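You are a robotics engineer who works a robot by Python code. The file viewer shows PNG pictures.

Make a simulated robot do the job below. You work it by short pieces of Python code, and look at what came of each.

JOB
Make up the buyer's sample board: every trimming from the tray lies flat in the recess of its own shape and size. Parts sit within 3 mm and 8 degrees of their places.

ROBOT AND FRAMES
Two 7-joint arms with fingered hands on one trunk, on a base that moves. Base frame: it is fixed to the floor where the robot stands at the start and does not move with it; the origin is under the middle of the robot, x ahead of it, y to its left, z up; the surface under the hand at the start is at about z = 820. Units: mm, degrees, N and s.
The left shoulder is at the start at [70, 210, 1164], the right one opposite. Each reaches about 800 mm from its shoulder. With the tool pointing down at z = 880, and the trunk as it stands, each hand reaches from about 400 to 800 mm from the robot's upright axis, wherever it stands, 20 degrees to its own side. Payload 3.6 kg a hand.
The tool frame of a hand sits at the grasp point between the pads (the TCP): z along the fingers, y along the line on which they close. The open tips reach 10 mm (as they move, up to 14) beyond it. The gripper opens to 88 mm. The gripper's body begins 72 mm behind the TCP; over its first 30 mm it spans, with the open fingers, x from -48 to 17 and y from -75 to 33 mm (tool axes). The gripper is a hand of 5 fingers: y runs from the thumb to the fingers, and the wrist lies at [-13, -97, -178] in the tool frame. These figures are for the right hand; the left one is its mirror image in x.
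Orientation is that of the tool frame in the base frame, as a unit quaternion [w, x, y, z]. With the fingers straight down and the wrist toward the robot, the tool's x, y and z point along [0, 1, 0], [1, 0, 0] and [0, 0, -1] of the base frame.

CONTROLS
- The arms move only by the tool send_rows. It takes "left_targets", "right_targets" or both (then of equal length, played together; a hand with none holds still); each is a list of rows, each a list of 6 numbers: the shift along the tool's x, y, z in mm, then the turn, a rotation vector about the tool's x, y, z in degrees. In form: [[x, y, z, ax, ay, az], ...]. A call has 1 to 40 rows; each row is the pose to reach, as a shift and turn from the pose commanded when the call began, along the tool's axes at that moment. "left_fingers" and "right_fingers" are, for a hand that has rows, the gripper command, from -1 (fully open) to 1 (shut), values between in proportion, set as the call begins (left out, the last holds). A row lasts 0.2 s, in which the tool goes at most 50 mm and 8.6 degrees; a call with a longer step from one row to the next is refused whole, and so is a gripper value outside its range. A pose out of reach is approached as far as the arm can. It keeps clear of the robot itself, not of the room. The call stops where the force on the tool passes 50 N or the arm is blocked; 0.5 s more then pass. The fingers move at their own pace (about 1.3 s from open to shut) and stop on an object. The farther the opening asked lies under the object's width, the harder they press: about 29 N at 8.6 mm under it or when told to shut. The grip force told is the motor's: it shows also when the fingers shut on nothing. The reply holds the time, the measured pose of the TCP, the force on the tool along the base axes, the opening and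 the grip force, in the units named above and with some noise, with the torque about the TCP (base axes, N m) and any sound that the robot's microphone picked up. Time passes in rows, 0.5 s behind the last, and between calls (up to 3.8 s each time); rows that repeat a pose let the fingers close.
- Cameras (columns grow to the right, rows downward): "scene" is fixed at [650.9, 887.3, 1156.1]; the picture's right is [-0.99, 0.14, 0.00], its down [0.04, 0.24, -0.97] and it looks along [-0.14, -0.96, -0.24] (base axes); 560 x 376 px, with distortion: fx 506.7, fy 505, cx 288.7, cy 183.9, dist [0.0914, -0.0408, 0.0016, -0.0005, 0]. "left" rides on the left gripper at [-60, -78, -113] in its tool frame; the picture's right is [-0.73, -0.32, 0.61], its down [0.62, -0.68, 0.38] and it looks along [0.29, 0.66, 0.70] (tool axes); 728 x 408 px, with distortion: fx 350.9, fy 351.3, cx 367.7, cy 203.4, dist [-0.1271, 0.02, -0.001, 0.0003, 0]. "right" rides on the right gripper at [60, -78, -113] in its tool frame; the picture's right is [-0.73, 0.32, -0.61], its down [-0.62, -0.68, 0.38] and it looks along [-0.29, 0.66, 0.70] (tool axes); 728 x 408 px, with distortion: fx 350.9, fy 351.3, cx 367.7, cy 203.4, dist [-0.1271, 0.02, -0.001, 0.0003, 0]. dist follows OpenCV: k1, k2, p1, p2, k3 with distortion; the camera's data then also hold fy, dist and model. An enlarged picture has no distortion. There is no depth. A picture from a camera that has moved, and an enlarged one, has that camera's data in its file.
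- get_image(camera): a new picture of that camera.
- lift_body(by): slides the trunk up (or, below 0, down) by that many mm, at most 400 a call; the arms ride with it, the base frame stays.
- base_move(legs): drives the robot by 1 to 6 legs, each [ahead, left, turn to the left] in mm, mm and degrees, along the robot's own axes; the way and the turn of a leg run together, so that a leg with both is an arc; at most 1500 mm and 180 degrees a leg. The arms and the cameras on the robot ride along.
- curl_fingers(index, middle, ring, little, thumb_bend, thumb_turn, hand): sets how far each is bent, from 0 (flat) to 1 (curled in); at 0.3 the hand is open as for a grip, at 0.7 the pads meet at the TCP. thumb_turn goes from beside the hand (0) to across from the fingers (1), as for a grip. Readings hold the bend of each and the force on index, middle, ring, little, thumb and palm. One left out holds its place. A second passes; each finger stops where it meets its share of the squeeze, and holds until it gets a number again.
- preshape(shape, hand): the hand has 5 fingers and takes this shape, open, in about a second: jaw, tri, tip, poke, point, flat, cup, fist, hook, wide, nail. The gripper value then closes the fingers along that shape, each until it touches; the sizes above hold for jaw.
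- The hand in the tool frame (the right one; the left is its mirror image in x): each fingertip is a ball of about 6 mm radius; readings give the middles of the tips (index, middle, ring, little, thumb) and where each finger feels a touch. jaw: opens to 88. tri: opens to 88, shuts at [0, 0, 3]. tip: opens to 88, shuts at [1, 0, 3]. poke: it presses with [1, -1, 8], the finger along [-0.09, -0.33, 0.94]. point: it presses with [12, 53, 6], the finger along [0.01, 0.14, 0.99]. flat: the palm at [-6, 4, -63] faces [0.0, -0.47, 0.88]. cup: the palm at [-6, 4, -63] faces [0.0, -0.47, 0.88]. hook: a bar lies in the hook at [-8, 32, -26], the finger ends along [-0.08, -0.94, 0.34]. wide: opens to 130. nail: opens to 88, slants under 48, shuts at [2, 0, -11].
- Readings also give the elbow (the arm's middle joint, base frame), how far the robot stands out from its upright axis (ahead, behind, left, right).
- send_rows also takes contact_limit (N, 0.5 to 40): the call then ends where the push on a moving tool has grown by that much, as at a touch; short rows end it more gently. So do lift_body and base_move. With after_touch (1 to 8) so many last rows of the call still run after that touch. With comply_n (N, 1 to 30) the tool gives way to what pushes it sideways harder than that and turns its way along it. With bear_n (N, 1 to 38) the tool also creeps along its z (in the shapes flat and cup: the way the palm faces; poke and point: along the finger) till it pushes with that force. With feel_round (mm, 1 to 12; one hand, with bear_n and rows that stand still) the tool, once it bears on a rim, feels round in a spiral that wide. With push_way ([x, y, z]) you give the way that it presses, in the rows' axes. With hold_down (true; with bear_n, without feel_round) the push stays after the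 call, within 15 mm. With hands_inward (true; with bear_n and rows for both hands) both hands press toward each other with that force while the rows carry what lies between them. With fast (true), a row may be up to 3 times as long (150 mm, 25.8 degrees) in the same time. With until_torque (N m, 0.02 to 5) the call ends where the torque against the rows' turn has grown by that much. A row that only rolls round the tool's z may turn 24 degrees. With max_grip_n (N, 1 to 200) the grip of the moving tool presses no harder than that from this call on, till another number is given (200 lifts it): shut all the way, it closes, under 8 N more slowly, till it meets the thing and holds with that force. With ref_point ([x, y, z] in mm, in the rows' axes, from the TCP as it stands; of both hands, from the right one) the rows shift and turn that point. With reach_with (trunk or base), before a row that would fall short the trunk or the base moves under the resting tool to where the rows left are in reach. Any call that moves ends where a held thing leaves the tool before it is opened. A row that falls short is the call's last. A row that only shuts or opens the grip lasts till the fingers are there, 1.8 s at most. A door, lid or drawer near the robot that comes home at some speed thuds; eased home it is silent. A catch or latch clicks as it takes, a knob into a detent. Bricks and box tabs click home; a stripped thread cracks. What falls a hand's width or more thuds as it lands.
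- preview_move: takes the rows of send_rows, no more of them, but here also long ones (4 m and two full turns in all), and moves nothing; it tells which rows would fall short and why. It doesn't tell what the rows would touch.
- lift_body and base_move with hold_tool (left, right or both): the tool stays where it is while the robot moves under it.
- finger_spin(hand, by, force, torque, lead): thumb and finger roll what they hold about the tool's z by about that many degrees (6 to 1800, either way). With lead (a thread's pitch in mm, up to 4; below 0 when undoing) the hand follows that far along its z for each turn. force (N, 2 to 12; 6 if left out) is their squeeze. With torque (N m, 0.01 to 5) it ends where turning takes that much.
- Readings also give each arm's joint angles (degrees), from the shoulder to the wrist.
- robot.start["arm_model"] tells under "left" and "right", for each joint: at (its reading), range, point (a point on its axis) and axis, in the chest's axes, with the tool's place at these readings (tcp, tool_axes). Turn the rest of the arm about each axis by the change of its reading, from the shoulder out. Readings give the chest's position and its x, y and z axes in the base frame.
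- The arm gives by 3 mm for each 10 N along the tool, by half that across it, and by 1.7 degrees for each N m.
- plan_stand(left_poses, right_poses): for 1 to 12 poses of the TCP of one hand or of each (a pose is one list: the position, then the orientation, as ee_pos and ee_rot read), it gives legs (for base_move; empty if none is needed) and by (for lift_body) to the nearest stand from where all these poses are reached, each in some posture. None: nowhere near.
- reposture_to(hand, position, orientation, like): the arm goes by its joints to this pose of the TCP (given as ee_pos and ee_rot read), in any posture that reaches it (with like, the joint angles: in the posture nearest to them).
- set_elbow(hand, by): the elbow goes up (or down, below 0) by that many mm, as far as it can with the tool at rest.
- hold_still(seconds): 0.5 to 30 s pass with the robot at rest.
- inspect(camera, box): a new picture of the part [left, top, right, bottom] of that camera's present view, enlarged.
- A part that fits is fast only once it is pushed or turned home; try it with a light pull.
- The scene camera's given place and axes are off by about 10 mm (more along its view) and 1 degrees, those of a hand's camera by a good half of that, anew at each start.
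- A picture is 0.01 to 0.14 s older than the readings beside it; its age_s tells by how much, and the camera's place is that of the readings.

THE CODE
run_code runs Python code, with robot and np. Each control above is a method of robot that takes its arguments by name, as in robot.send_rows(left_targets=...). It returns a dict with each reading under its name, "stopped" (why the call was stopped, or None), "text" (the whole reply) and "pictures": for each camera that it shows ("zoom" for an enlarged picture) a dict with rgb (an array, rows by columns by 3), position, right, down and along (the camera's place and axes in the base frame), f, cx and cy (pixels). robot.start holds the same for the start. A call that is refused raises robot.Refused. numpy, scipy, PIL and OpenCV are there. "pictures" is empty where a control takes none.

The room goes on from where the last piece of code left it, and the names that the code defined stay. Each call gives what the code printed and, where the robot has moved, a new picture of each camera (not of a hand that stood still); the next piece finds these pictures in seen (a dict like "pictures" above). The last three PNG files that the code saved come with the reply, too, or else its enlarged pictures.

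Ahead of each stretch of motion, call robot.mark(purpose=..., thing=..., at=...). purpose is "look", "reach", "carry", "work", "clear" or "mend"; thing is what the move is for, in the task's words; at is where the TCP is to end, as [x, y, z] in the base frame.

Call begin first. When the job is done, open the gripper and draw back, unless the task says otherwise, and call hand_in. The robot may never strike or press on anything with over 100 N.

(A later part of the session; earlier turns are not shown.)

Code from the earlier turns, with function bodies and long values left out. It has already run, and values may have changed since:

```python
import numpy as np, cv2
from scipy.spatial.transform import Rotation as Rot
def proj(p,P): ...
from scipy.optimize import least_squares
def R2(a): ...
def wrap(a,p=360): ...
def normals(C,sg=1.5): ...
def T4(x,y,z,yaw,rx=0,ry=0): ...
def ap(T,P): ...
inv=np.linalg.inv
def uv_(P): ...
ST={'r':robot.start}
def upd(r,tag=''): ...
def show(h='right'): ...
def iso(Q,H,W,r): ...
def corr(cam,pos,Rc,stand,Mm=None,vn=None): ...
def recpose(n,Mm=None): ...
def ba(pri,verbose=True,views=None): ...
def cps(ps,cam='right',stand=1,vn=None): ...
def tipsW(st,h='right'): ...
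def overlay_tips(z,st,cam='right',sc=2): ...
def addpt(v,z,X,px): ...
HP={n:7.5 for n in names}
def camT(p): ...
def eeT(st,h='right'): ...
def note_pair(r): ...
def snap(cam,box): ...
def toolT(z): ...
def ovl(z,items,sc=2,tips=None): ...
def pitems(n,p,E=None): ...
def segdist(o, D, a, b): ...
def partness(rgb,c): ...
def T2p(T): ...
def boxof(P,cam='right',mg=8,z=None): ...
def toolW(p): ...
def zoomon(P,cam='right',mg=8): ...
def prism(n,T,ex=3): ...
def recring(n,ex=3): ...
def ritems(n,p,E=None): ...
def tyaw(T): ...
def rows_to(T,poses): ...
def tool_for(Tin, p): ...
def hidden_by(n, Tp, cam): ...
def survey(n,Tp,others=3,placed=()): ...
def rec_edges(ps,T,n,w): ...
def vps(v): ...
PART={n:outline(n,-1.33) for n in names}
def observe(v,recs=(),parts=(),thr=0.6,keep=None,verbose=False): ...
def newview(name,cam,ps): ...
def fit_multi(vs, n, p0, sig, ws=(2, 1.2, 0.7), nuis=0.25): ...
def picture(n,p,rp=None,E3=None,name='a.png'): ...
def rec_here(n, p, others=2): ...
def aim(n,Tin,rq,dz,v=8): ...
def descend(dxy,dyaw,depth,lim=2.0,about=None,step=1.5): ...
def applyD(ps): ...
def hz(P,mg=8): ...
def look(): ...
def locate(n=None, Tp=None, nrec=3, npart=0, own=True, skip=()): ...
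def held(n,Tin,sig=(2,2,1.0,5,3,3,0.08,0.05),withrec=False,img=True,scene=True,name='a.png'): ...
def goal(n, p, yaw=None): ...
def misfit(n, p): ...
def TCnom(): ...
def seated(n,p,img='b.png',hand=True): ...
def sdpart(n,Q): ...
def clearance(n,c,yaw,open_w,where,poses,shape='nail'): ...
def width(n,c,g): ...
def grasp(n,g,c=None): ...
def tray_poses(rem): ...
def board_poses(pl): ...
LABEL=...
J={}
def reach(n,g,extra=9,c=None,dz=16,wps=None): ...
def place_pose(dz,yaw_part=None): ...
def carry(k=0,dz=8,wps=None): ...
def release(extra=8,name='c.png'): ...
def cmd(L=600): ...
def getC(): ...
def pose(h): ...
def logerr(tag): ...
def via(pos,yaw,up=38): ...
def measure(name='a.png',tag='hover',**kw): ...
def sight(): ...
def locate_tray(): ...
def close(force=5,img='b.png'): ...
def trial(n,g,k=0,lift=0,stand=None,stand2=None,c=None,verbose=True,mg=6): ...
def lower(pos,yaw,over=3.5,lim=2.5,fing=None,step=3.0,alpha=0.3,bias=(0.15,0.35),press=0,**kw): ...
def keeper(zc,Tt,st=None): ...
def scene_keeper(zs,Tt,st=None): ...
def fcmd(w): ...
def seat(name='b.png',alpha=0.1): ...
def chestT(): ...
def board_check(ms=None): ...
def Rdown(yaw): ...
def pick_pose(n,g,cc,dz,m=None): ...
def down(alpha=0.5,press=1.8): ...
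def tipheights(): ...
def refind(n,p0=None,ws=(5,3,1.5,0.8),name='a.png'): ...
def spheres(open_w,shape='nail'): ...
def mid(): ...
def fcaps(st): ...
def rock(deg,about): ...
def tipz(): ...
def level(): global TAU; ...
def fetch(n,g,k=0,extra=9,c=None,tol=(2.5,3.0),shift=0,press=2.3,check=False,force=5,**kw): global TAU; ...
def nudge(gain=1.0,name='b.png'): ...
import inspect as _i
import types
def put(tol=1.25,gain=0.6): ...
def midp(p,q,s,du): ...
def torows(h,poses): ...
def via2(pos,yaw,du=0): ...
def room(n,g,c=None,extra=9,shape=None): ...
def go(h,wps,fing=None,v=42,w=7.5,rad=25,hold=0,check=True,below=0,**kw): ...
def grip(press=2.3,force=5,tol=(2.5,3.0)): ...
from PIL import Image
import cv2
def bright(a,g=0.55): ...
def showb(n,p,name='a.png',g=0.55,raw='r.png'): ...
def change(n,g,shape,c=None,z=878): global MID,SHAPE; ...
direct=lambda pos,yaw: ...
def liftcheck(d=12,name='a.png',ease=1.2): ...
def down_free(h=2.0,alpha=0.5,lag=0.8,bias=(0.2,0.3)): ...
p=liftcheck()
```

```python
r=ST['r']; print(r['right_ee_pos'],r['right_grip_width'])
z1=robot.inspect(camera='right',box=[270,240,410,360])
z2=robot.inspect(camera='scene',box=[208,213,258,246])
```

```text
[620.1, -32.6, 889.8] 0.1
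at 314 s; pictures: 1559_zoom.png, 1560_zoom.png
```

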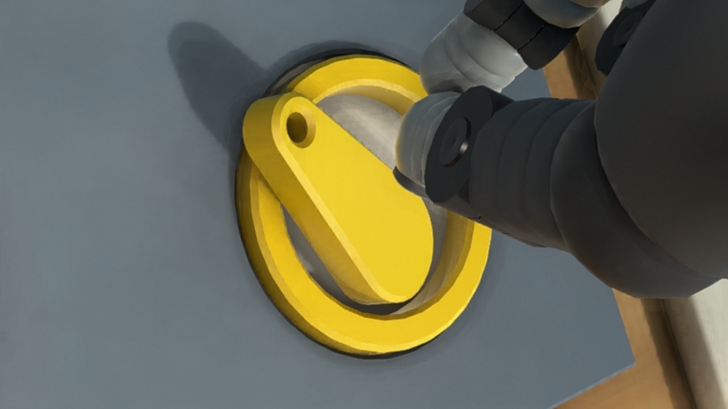

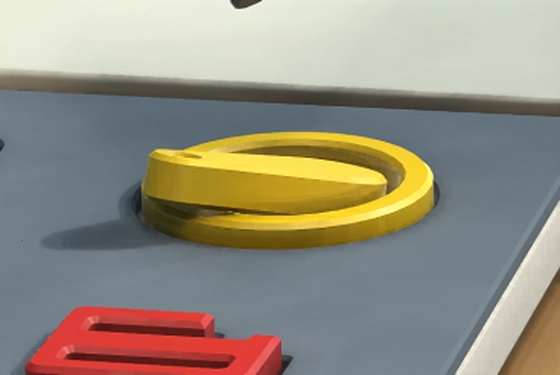

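```python
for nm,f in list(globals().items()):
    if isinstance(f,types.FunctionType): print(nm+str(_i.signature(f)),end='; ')
print(); print(HP['yring'],HP['pull'],recpose('yring'),uv_(recpose('yring')[:2]),np.ptp(PART['yring'],axis=0),np.ptp(PART['pull'],axis=0))
Tt=look(); Tt=locate(None,None,nrec=1,npart=4,skip=('yring',))
rp=recpose('yring'); B=prism('yring',T4(rp[0],rp[1],rp[2]-3,0),14)
zc=hz(B); zs=cps([zoomon(B,'scene',6)],'scene'); ST['zc']=zc; ST['zs']=zs
Image.fromarray(cv2.resize(zc[0]['rgb'],None,fx=2,fy=2,interpolation=cv2.INTER_CUBIC)).save('a.png')
Image.fromarray(cv2.resize(zs[0]['rgb'],None,fx=2,fy=2,interpolation=cv2.INTER_CUBIC)).save('b.png')
```

```text
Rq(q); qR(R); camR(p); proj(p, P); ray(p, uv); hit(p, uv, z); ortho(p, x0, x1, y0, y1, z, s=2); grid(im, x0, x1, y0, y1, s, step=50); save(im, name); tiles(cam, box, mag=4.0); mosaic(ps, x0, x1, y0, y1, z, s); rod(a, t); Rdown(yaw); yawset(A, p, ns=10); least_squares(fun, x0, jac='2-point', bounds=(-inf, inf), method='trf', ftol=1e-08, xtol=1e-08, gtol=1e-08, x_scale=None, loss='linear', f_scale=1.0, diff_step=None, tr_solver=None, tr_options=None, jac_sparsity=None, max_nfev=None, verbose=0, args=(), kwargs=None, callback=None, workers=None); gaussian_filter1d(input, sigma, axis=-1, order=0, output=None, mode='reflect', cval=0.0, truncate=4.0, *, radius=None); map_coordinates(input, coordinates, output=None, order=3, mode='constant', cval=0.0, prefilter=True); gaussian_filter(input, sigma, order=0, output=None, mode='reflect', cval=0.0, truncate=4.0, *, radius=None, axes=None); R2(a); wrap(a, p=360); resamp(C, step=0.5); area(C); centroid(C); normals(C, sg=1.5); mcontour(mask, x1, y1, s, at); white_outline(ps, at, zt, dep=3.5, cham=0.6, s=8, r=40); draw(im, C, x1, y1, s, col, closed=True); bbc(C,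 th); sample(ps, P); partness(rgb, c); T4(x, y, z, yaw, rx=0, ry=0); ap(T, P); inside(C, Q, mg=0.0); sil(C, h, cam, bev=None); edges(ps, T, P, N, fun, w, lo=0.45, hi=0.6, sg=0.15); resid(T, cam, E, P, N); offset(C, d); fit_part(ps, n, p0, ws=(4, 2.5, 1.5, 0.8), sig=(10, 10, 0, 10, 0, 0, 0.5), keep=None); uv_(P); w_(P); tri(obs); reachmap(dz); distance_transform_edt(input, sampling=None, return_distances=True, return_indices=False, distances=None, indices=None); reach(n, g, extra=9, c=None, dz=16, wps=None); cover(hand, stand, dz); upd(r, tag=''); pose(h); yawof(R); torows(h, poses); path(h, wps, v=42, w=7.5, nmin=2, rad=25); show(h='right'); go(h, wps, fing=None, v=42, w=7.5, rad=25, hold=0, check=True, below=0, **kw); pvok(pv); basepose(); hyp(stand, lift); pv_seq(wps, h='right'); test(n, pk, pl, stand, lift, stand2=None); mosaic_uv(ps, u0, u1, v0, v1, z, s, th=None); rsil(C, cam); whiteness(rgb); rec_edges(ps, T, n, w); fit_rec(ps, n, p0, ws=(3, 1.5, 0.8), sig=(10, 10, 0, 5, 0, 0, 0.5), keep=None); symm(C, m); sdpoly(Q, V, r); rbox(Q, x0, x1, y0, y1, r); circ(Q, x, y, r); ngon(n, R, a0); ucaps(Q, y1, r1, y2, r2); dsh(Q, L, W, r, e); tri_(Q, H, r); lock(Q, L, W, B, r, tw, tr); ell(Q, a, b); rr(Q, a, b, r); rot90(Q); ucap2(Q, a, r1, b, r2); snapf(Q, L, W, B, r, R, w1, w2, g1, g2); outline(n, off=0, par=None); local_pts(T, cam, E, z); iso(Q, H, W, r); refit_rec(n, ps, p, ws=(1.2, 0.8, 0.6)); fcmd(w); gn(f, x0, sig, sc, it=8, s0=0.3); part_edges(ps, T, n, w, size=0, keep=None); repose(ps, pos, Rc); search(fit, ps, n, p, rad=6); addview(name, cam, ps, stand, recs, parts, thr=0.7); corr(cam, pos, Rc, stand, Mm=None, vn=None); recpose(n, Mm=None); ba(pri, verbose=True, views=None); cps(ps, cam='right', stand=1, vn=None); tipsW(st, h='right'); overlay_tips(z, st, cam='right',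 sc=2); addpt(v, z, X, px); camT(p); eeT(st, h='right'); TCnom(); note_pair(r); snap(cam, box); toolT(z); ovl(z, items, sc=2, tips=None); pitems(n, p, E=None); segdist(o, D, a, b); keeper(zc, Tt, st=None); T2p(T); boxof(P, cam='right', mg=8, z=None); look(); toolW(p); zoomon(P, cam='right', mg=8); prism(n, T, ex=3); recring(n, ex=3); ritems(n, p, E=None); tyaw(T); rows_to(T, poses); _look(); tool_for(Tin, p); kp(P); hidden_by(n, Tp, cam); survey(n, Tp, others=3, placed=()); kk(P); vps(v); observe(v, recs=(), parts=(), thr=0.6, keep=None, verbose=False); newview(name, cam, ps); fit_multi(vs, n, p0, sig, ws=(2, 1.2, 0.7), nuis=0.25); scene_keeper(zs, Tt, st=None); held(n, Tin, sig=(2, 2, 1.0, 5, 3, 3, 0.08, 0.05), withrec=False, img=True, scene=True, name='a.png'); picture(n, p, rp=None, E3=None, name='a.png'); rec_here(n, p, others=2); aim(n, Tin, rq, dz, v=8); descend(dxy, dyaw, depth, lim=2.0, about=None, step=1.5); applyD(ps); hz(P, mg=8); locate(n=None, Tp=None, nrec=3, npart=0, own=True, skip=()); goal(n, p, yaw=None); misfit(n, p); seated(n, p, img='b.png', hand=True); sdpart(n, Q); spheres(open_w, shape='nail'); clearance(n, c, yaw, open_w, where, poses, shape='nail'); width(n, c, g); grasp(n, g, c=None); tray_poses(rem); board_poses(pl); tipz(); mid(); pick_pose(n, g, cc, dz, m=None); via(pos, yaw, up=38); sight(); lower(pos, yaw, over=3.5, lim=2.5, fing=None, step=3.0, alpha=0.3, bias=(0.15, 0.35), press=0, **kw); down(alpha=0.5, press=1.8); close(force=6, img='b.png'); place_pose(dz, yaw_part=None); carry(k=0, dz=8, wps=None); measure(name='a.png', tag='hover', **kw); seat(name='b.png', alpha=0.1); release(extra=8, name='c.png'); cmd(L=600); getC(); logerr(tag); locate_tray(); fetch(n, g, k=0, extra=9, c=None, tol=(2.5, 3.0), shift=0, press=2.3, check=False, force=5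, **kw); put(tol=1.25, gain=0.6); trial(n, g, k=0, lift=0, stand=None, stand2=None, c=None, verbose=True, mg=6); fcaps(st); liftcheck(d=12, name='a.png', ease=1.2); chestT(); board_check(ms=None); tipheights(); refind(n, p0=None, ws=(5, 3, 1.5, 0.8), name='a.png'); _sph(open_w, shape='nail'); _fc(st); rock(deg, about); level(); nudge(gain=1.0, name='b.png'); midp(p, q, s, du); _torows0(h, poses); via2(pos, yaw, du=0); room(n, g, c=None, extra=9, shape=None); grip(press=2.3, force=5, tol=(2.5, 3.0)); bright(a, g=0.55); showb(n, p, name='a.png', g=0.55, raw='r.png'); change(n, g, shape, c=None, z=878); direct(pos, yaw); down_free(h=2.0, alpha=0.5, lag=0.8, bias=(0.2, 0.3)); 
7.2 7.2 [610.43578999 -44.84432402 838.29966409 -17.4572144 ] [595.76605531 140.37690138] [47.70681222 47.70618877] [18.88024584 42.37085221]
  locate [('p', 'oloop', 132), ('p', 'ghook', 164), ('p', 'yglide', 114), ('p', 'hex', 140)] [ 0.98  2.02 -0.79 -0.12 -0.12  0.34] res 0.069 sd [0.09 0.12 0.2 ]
at 314 s; pictures: a.png, b.png
```

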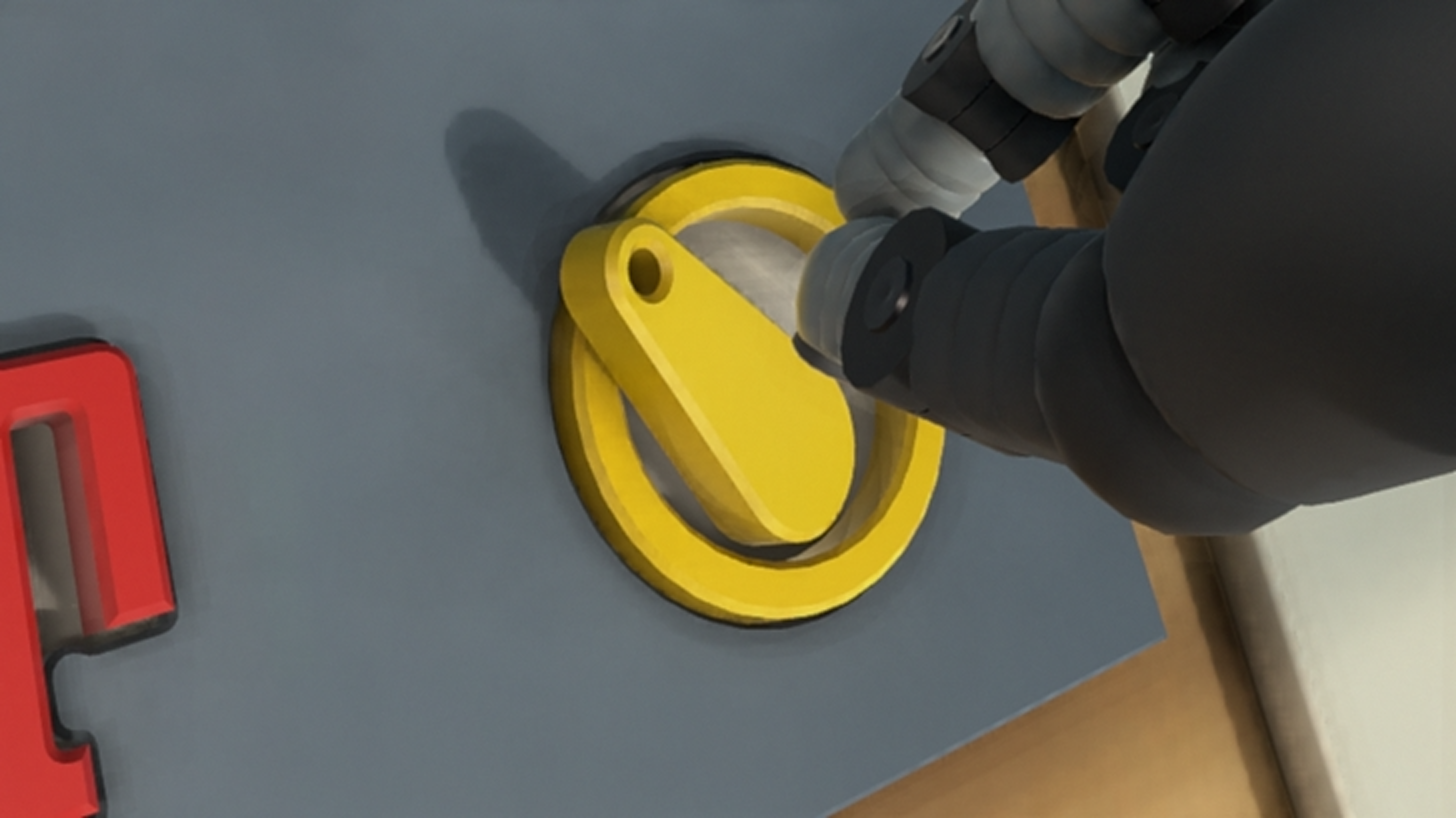

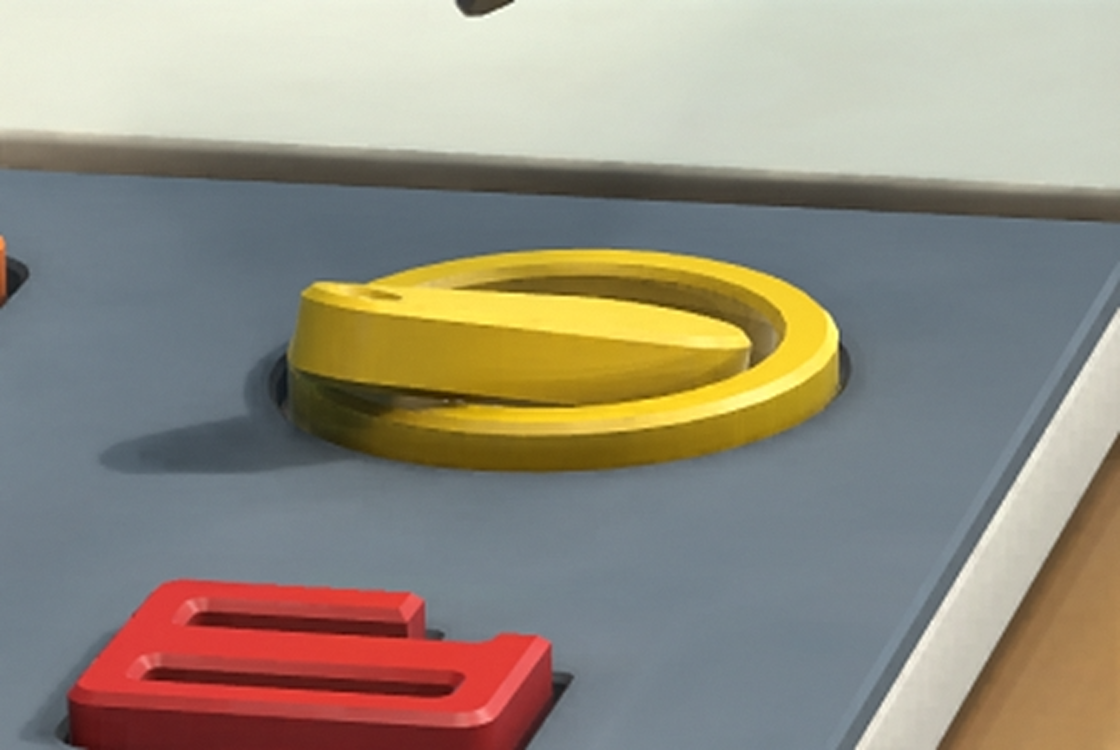

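```python
from scipy.spatial import cKDTree
def curve_d(cam,P,pts):
    uv=proj(cam,P); uv=np.asarray(uv)[:,:2]; a=uv; b=np.roll(uv,-1,0); out=[]
    for q in (np.array(pts,float)+0.5)/2-0.5:
        t=np.clip(((q-a)*(b-a)).sum(1)/((b-a)**2).sum(1).clip(1e-9),0,1); d=a+t[:,None]*(b-a)-q; k=np.argmin((d**2).sum(1)); e=b[k]-a[k]
        out.append((e[0]*d[k][1]-e[1]*d[k][0])/np.linalg.norm(e))
    return np.array(out)
Cp=PART['pull']; Np=normals(Cp)
def ring_(Cc,N,off,z): return np.c_[Cc+off*N,np.full(len(Cc),z)]
hc,sc_=zc[0],zs[0]
obs=[(hc,-0.6,7.0,[(680,243),(720,280),(790,340),(843,400),(855,450),(845,500),(820,533)]),
     (hc,0,0,[(562,265),(568,305),(600,355),(640,415),(680,480),(720,532)]),
     (hc,-0.4,6.8,[(609,260),(628,325),(700,430),(770,524),(640,223)]),
     (sc_,-0.7,7.2,[(420,287),(520,293),(620,300),(700,315)]),
     (sc_,-0.4,6.8,[(305,292),(400,314),(500,330),(600,345),(700,350)]),
     (sc_,0,0,[(290,360),(330,377),(400,386),(500,398),(560,403)])]
rp=recpose('yring')
def Tpull(x): return T4(x[0],x[1],x[2],x[3])@np.block([[Rot.from_euler('xy',x[4:6],degrees=True).as_matrix(),np.zeros((3,1))],[np.zeros((1,3)),np.ones((1,1))]])
def res(x): T=Tpull(x); return np.concatenate([curve_d(c,ap(T,ring_(Cp,Np,o,z)),p) for c,o,z,p in obs])
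best=None
for yaw in (-90,-70,-50):
    s=least_squares(res,[rp[0]+3,rp[1]+3,rp[2]+1.5,yaw,13,0],loss='soft_l1',f_scale=1.0)
    if best is None or s.cost<best.cost: best=s
xp=best.x; print(xp.round(2),best.cost,res(xp).round(1)); TP=Tpull(xp)
an=np.radians(np.arange(0,360,2.)); U=np.c_[np.cos(an),np.sin(an)]
def circ3(c,r,z): return np.c_[c+r*U,np.full(len(U),z)]
ro=[(hc,'i',0.4,6.8,[(700,212),(740,203),(800,212),(912,430),(897,490),(858,545)]),(hc,'i',0.8,7.2,[(624,410),(640,470),(685,527),(760,560)]),
    (hc,'o',-0.6,7.0,[(740,159),(810,175),(944,440),(915,530),(850,595)]),(sc_,'o',-0.7,7.2,[(450,258),(600,249),(750,270)]),(sc_,'o',-0.4,6.8,[(450,432),(560,430),(700,413),(800,375)]),(sc_,'i',0.4,6.8,[(500,275),(600,270),(720,286)])]
def res2(x): return np.concatenate([curve_d(c,circ3(x[:2],(x[3] if k=='i' else 23.85)+o,x[2]+z),p) for c,k,o,z,p in ro])
s=least_squares(res2,[rp[0],rp[1],rp[2]-3,18],loss='soft_l1'); xr=s.x; print(xr.round(2),(xr[:3]-rp[:3]).round(2),res2(xr).round(1))
ims=[]
for c in (hc,sc_):
    im=cv2.resize(c['rgb'],None,fx=2,fy=2,interpolation=cv2.INTER_CUBIC).copy()
    for P,col in ((ap(TP,ring_(Cp,Np,0,0)),(0,255,255)),(ap(TP,ring_(Cp,Np,-0.4,6.8)),(255,0,255)),(circ3(xr[:2],xr[3]+0.4,xr[2]+6.8),(0,0,255)),(circ3(xr[:2],23.45,xr[2]+6.8),(0,0,255))):
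        uv=(np.asarray(proj(c,P))[:,:2]+0.5)*2-0.5; cv2.polylines(im,[(uv*16).astype(np.int32)],True,col,1,cv2.LINE_AA,4)
    ims.append(im)
Image.fromarray(np.hstack([ims[0][100:700,450:1050],ims[1][50:650,230:900]])).save('a.png')
print('pull bottom z range',ap(TP,ring_(Cp,Np,0,0))[:,2].min()-xr[2],ap(TP,ring_(Cp,Np,0,0))[:,2].max()-xr[2],'centre rel ring in pull axes',ap(inv(TP),np.r_[xr[:2],xr[2]+7.2]).round(1))
```

```text
[615.54 -35.15 840.59 -67.34  14.51   2.07] 25.703596020473096 [-1.9 -1.  -1.3 -0.4 -1.6 -1.7 -2.3  0.  -0.3 -0.4  0.  -1.  -0.1 -1.2 -3.3 -1.3  1.5 -0.2  0.5  1.2  1.4 -0.1 -0.7 -0.2 -2.2 -3.7 -0.8 -0.5  2.7  3.   2.8  3.8]
[610.08 -44.35 834.79  19.04] [-0.36  0.49 -3.51] [-1.3  0.1  0.3  1.8  0.7 -1.4  0.3 -1.8 -0.2  4.  -5.  -3.4 -0.8 -0.9 -1.9 -3.1 -1.7 -1.5 -4.5 -1.2 -1.2 -1.4  0.2  0.1 -0.5]
pull bottom z range 0.46862987068516304 11.116121802005068 centre rel ring in pull axes [ 6.3 -7.9  3.7]
at 314 s; pictures: a.png
```

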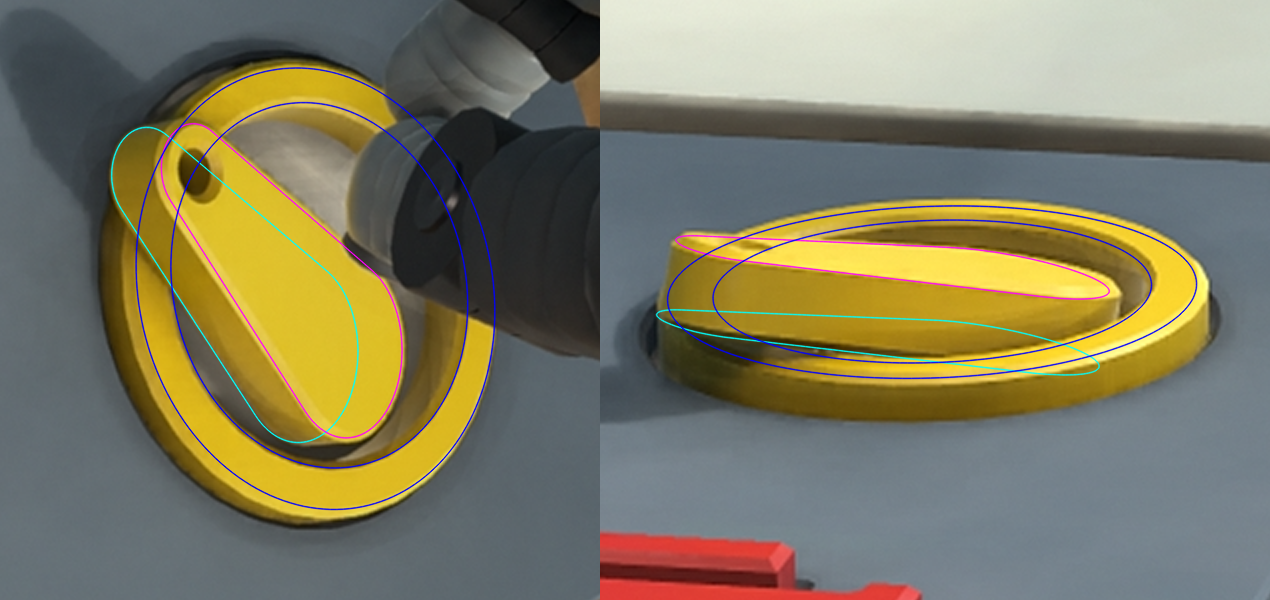

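```python
Rb=6.5
def ringgap(P):
    d=np.hypot(*(P[:2]-xr[:2])); z=P[2]-(xr[2]+0.3)
    # ring section with chamfer ~ rounded box
    q=np.array([abs(d-(xr[3]+23.85)/2)-((23.85-xr[3])/2-0.8),z-(7.2-0.8)]); return np.linalg.norm(np.maximum(q,0))+min(q.max(),0)-0.8-Rb
def hw(y): 
    k=Cp[:,0]>0; o=np.argsort(Cp[k,1]); return np.interp(y,Cp[k,1][o],Cp[k,0][o])
print([ (y,round(hw(y),1)) for y in (-12,0,8,12,14,16,18,20)])
for yt in (6,8,9,10,11):
    out=[]
    for nm,sx,y in (('thumb',-1,yt),('index',1,yt+7),('middle',1,yt-7)):
        for op in (0,3,4.5):
            x=sx*((hw(y-0.9) if op==0 else hw(yt-7.9 if sx>0 else y))+Rb+op); zz=[z for z in np.arange(0,10,0.1) if ringgap(ap(TP,np.array([x,y,z])))>0]
            out.append(f'{nm}+{op}:{zz[0]:.1f}')
    print(yt,out)
```

```text
[(-12, np.float64(9.4)), (0, np.float64(7.7)), (8, np.float64(6.4)), (12, np.float64(5.7)), (14, np.float64(5.4)), (16, np.float64(5.1)), (18, np.float64(4.6)), (20, np.float64(3.2))]
6 ['thumb+0:6.5', 'thumb+3:5.8', 'thumb+4.5:5.0', 'index+0:5.6', 'index+3:5.8', 'index+4.5:5.9', 'middle+0:0.0', 'middle+3:4.4', 'middle+4.5:6.6']
8 ['thumb+0:5.9', 'thumb+3:4.9', 'thumb+4.5:3.7', 'index+0:5.1', 'index+3:5.1', 'index+4.5:5.0', 'middle+0:0.0', 'middle+3:5.4', 'middle+4.5:6.8']
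9 ['thumb+0:5.5', 'thumb+3:4.3', 'thumb+4.5:2.8', 'index+0:4.8', 'index+3:4.6', 'index+4.5:4.4', 'middle+0:2.1', 'middle+3:5.8', 'middle+4.5:6.9']
10 ['thumb+0:5.1', 'thumb+3:3.5', 'thumb+4.5:1.6', 'index+0:4.4', 'index+3:3.9', 'index+4.5:3.6', 'middle+0:3.5', 'middle+3:6.1', 'middle+4.5:7.0']
11 ['thumb+0:4.6', 'thumb+3:2.6', 'thumb+4.5:0.0', 'index+0:3.8', 'index+3:3.0', 'index+4.5:2.4', 'middle+0:4.4', 'middle+3:6.3', 'middle+4.5:7.1']
at 314 s; pictures: none, as the robot has not moved
```

```python
Tg=np.eye(4); Tg[:3,:3]=Rdown(2.0); Tg[:3,3]=[-0.6,9.0,8.7]; TG=TP@Tg
C=getC(); up=-TG[:3,2]
def lerp_poses(C,pos,R,N,s=lambda u:u):
    rv=Rot.from_matrix(C[:3,:3].T@R).as_rotvec()
    return [(C[:3,3]+(pos-C[:3,3])*s((k+1)/N),C[:3,:3]@Rot.from_rotvec(rv*(k+1)/N).as_matrix()) for k in range(N)]
poses=lerp_poses(C,TG[:3,3]+14*up,TG[:3,:3],5); poses+=poses[-1:]
rows=rows_to(C,poses); print(np.array(rows).round(1))
b=np.r_[recpose('pull')[:2]+R2(recpose('pull')[3])@[0,9],847]; yb=wrap(recpose('pull')[3]+2)
ex=[(TG[:3,3]-2*up,TG[:3,:3]),(TG[:3,3]+[0,0,14],TG[:3,:3]),(np.r_[TG[:2,3],875],Rdown(-60)),(np.r_[b[:2],875],Rdown(yb)),(b-[0,0,5],Rdown(yb))]
pv=robot.preview_move(right_targets=rows_to(C,poses+ex)); print(pv['text'][:260])
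```

```text
[[-0.4  0.   4.8  0.3  3.   0.5]
 [-0.8  0.1  9.6  0.6  6.   0.9]
 [-1.2  0.1 14.5  1.   9.   1.4]
 [-1.6  0.2 19.3  1.3 12.1  1.8]
 [-1.9  0.2 24.1  1.6 15.1  2.3]
 [-1.9  0.2 24.1  1.6 15.1  2.3]]
every row is in reach
right fingertips at the last pose, as now bent (base frame): [[730.0, 95.0, 838.0], [720.0, 88.0, 882.0], [714.0, 76.0, 889.0], [710.0, 67.0, 894.0], [719.0, 97.0, 840.0]]
at 314 s; pictures: scene
```

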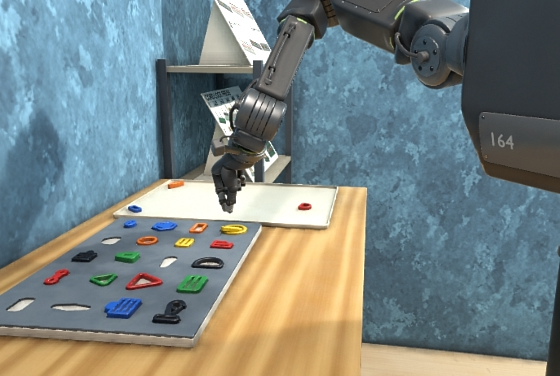

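```python
robot.mark(purpose='mend',thing=LABEL['pull']+' that fell on the ring',at=[float(x) for x in TG[:3,3].round(0)])
upd(robot.preshape(shape='tri',hand='right')); SHAPE='tri'; MID=[0,0,0]
C=getC(); poses=lerp_poses(C,TG[:3,3]+14*up,TG[:3,:3],5); poses+=poses[-1:]
r=upd(robot.send_rows(right_targets=rows_to(C,poses),right_fingers=fcmd(20.5)),'hover'); show()
def see_ring(TPx,name='a.png',skip=('yring',),tips=True):
    Tt=look(); Tt=locate(None,None,nrec=1,npart=4,skip=skip); logerr('here')
    rp=recpose('yring'); B=prism('yring',T4(rp[0],rp[1],rp[2]-3,0),14); zc=hz(B); zs=cps([zoomon(B,'scene',6)],'scene'); ST['zc']=zc; ST['zs']=zs
    TPx=TPx(Tt) if callable(TPx) else TPx
    ims=[]
    for c in (zc[0],zs[0]):
        im=c['rgb'].copy()
        for P,col in ((ap(TPx,ring_(Cp,Np,0,0)),(0,255,255)),(ap(TPx,ring_(Cp,Np,-0.4,6.8)),(255,0,255)),(circ3(xr[:2],xr[3]+0.4,xr[2]+6.8),(0,0,255)),(circ3(xr[:2],23.45,xr[2]+6.8),(0,0,255))):
            uv=np.asarray(proj(c,P))[:,:2]; cv2.polylines(im,[(uv*16).astype(np.int32)],True,col,1,cv2.LINE_AA,4)
        ims.append(np.pad(im,((0,409-im.shape[0]),(0,0),(0,0))))
    Image.fromarray(np.hstack(ims)).save(name)
    print('tips in pull frame',ap(inv(TP)@Tt,np.array(ST['r']['right_fingertips'])[[0,1,4]]).round(1).tolist(),'TCP',(inv(TP)@Tt)[:3,3].round(2),'rot err',np.degrees(Rot.from_matrix(TG[:3,:3].T@Tt[:3,:3]).as_rotvec()).round(2))
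    return Tt
Tt=see_ring(TP)
```

```text
t=316.8 right pos [618.5 -34.1 864.2] yaw -65.43 z-axis [0.2178 0.1289] F [-0.9, -0.5, -0.5] w 20.6 gf 0.1 q [-1.6, 112.6, -45.5, 132.8, 30.5, -59.9, 157.5] stop None
  locate [('r', 'redD', 197), ('p', 'oloop', 132), ('p', 'ghook', 186), ('p', 'yglide', 140), ('p', 'hex', 176)] [ 0.31 -0.27  0.46 -0.16  0.02  0.01] res 0.093 sd [0.08 0.09 0.18]
  ERR here: seen-cmd [0.31 0.77 2.26] read-cmd [-0.73  0.6   1.16] yaw 0.13 axis [0.2211 0.1287]
tips in pull frame [[14.1, 17.0, 21.3], [14.9, 3.9, 21.6], [-16.9, 10.4, 22.4]] TCP [-1.34 10.11 24.12] rot err [-0.08  0.18 -0.13]
at 317 s; pictures: scene, right, a.png
```

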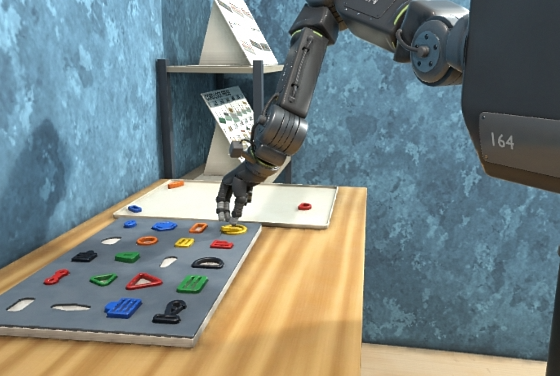

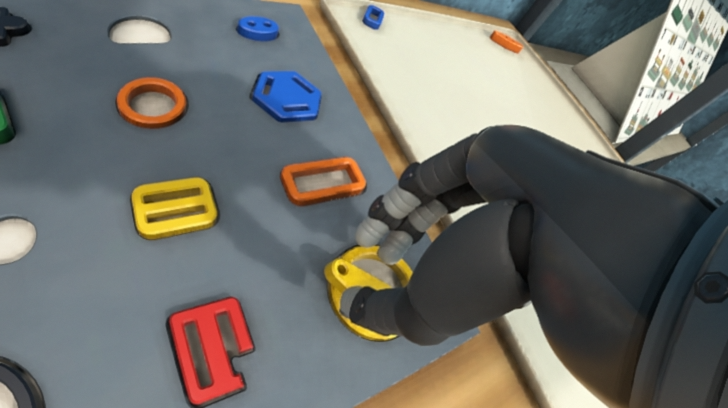

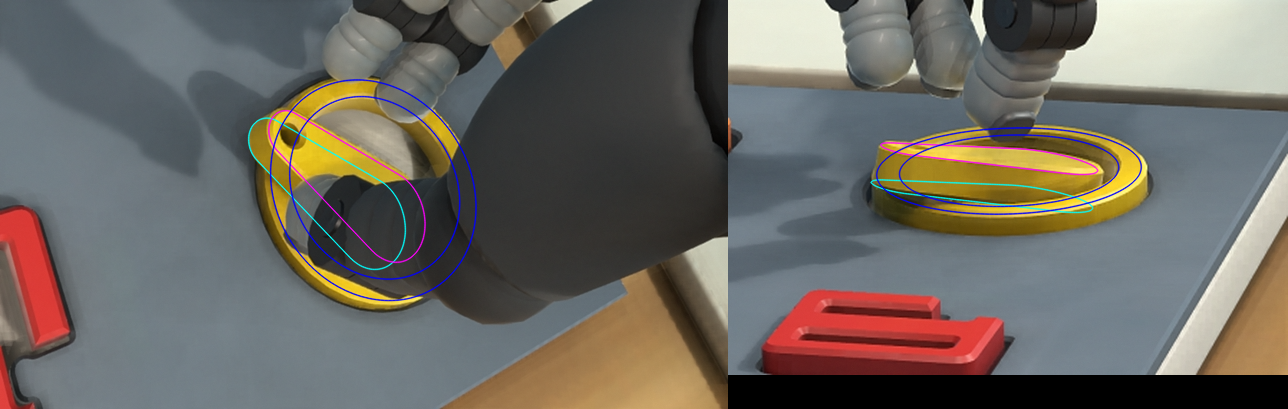

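```python
C=getC(); cur=(inv(TP)@Tt)[:3,3]; d=np.array([-0.6,9.0,8.5])-cur; d[:2]*=0.8
zs_=[3,6,9,11,12.5,14,-d[2]]
poses=[(C[:3,3]+TP[:3,:3]@np.r_[d[:2]*min(1,(k+1)/2),-z],C[:3,:3]) for k,z in enumerate(zs_)]
r=upd(robot.send_rows(right_targets=rows_to(C,poses),contact_limit=2.0),'lower'); print(r['stopped'],r['right_contact_force'],r['right_finger forces'],r.get('right_touch'))
Tt=see_ring(TP)
```

```text
None [0.3, 0.6, 1.8] [0.8, 0.9, 0.0, 0.1, 0.1, 0.0] [[3.7, 16.2, 9.1], [-4.1, 20.0, 6.8], None, None, None]
  locate [('r', 'redD', 199), ('p', 'oloop', 133), ('p', 'ghook', 187), ('p', 'yglide', 139), ('p', 'hex', 177)] [ 0.94  0.44  0.3  -0.1  -0.04 -0.01] res 0.089 sd [0.08 0.09 0.17]
  ERR here: seen-cmd [1.05 0.69 1.52] read-cmd [ 0.27 -0.18  0.78] yaw 0.06 axis [0.2209 0.1271]
tips in pull frame [[15.4, 16.8, 5.1], [16.2, 3.7, 5.5], [-17.0, 9.2, 5.9]] TCP [-0.03  9.89  7.93] rot err [-0.16  0.12 -0.12]
at 319 s; pictures: scene, right, a.png
```

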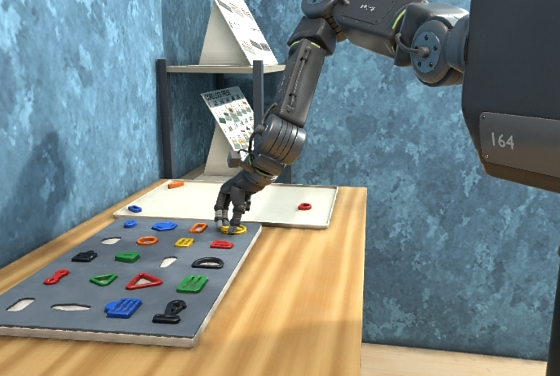

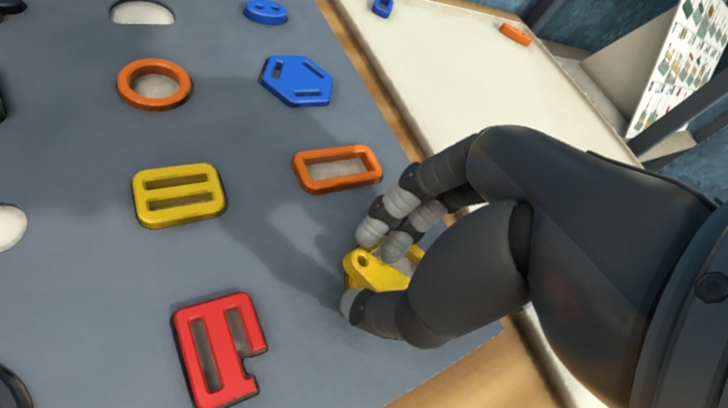

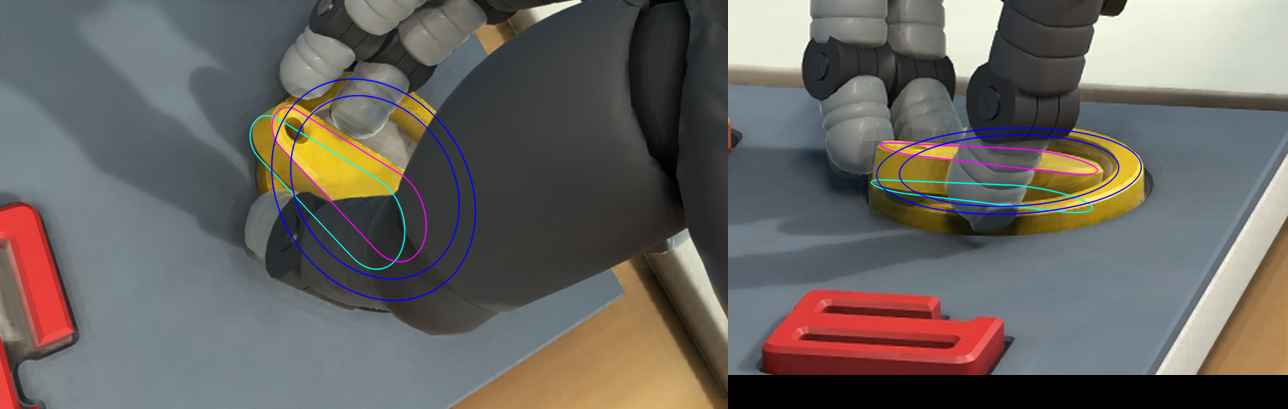

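```python
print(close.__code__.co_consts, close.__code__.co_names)
r=upd(robot.send_rows(right_targets=[[0,0,0,0,0,0]]*3,right_fingers=1.0,max_grip_n=5),'close')
print(r['time_s'],r['right_grip_width'],r['right_contact_force'],r['right_finger forces'],np.array(r['right_fingertips'])[[0,1,4]].tolist(),r.get('right_touch'))
Tt=see_ring(TP)
```

```text
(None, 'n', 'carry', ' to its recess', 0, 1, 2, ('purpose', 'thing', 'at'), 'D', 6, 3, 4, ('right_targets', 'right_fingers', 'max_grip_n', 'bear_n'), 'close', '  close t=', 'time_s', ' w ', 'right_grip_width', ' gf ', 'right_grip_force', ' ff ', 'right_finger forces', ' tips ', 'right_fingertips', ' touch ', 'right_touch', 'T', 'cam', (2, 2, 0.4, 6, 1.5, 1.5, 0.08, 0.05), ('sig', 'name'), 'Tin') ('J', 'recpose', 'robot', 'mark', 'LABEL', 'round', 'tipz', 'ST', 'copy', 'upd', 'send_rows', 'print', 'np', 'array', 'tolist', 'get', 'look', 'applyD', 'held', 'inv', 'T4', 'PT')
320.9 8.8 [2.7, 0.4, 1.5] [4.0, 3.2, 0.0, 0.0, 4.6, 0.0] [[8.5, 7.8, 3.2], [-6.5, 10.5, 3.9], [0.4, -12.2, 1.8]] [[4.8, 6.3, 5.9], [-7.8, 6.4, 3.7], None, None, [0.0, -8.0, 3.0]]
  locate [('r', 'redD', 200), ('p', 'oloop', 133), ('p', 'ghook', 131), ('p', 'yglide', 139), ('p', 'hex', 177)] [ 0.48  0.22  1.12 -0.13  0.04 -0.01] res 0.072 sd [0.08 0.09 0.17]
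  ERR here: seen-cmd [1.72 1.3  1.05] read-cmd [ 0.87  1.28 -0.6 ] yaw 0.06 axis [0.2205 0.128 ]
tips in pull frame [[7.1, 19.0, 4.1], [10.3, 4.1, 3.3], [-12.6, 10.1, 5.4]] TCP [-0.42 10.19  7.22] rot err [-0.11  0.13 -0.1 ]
at 321 s; pictures: scene, right, a.png
```

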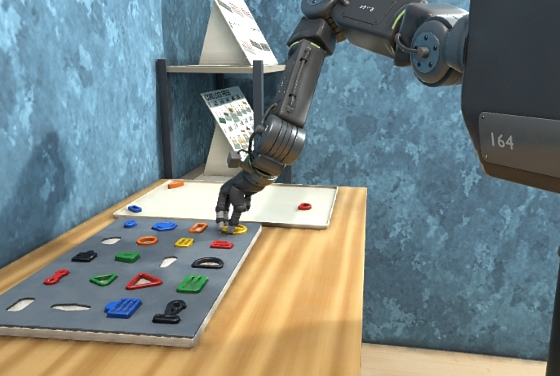

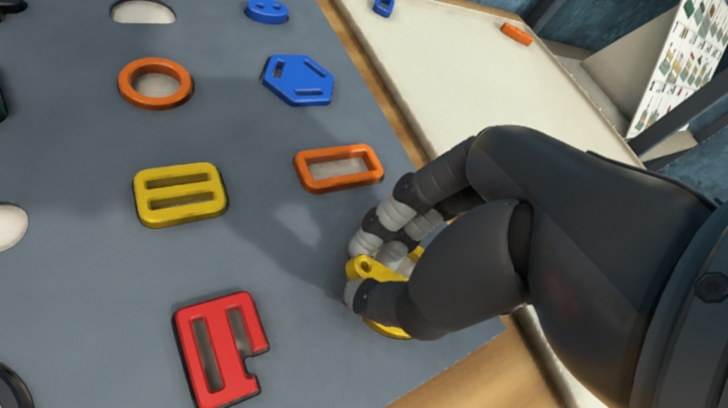

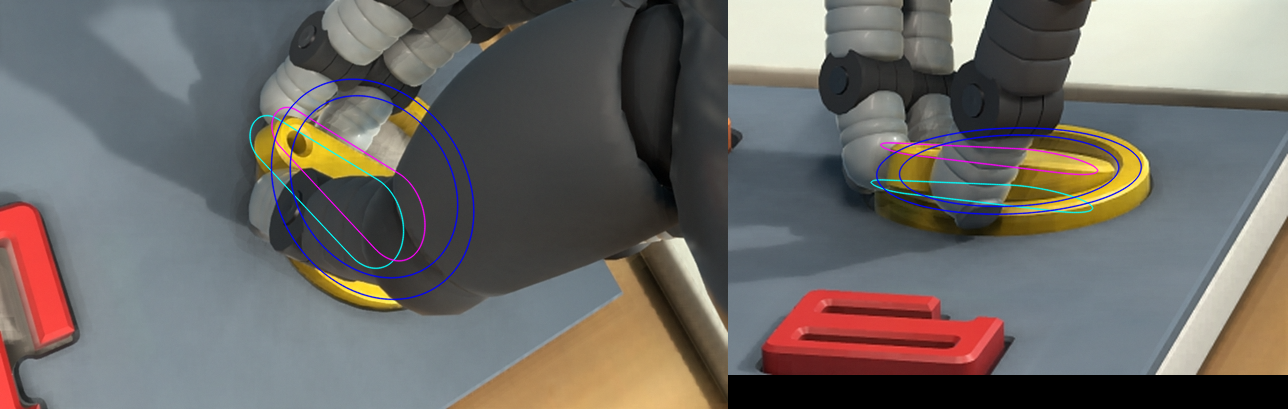

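```python
J.update(n='pull',g=2.0,w=12.5,cc=np.array([0,10.]),open=20.5)
Tp=TP@T4(-1.6,0,0,0); J['Tin']=inv(Tt)@Tp
C=getC(); poses=[(C[:3,3]+[0,0,z],C[:3,:3]) for z in (1.5,4,9,16)]
r=upd(robot.send_rows(right_targets=rows_to(C,poses)),'lift')
print(r['time_s'],r['stopped'],r['right_grip_width'],r['right_contact_force'],r['right_finger forces'],np.array(r['right_fingertips'])[[0,1,4]].tolist(),r.get('right_touch'))
Tt=see_ring(lambda T:T@J['Tin'])
```

```text
322.2 None 8.3 [0.0, -0.4, 0.1] [2.3, 2.7, 0.0, 0.0, 4.8, 0.0] [[7.1, 7.7, 4.3], [-6.2, 9.9, 3.0], [1.5, -12.3, 2.5]] [[5.9, 2.1, 3.3], [-7.3, 5.0, 2.6], None, None, [0.1, -7.8, 2.9]]
  locate [('r', 'redD', 198), ('p', 'oloop', 133), ('p', 'ghook', 187), ('p', 'yglide', 139), ('p', 'hex', 177)] [ 1.34  0.54 -0.81 -0.04 -0.04  0.02] res 0.075 sd [0.08 0.09 0.18]
  ERR here: seen-cmd [ 0.62  1.71 -0.15] read-cmd [ 0.01  1.   -1.15] yaw 0.10 axis [0.2206 0.1285]
tips in pull frame [[5.9, 19.9, 17.9], [8.5, 6.7, 19.1], [-13.9, 13.5, 19.6]] TCP [-1.58 12.48 22.15] rot err [-0.08  0.14 -0.1 ]
at 322 s; pictures: scene, right, a.png
```

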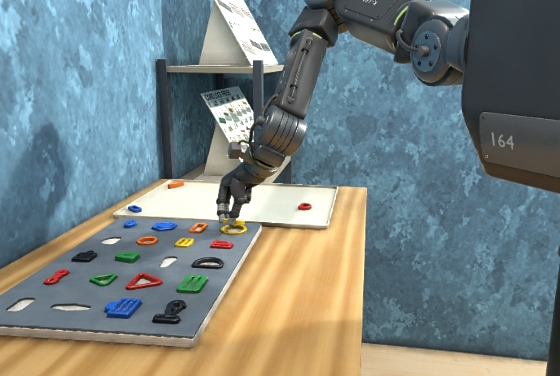

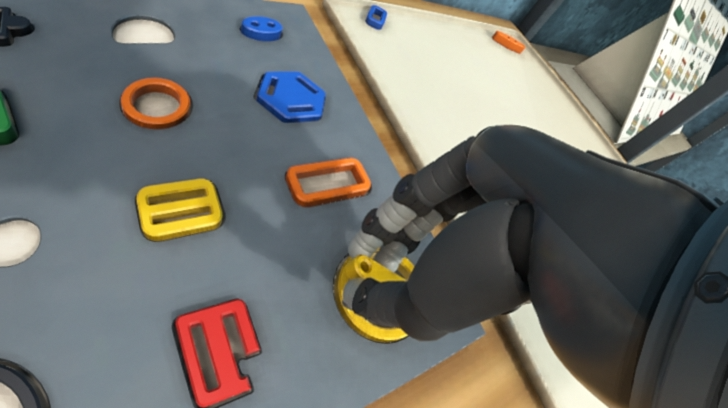

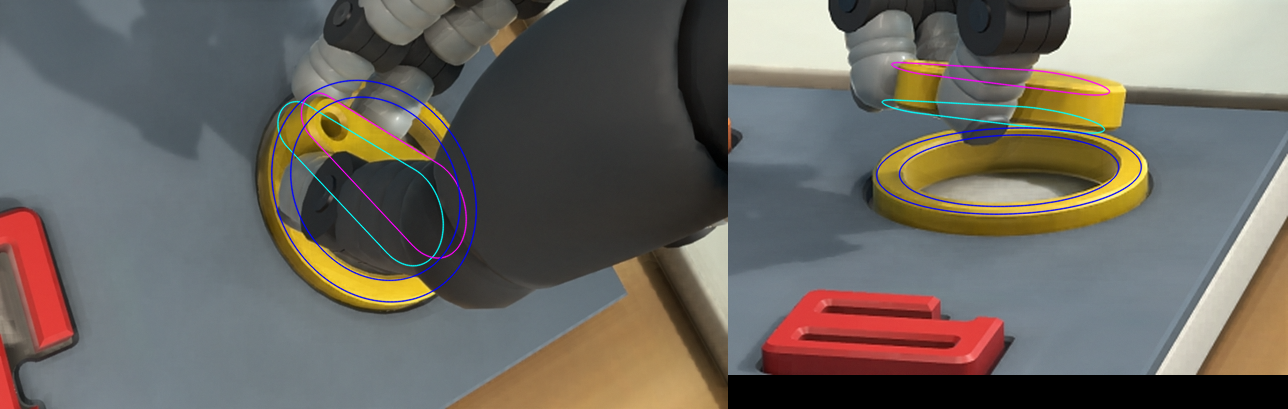

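```python
B=prism('pull',Tt@J['Tin'],7); zc=hz(B); zs=cps([zoomon(B,'scene',6)],'scene'); hc,sc_=zc[0],zs[0]
Image.fromarray(cv2.resize(hc['rgb'],None,fx=2,fy=2,interpolation=cv2.INTER_CUBIC)).save('a.png')
Image.fromarray(cv2.resize(sc_['rgb'],None,fx=2,fy=2,interpolation=cv2.INTER_CUBIC)).save('b.png')
```

```text
at 322 s; pictures: a.png, b.png
```

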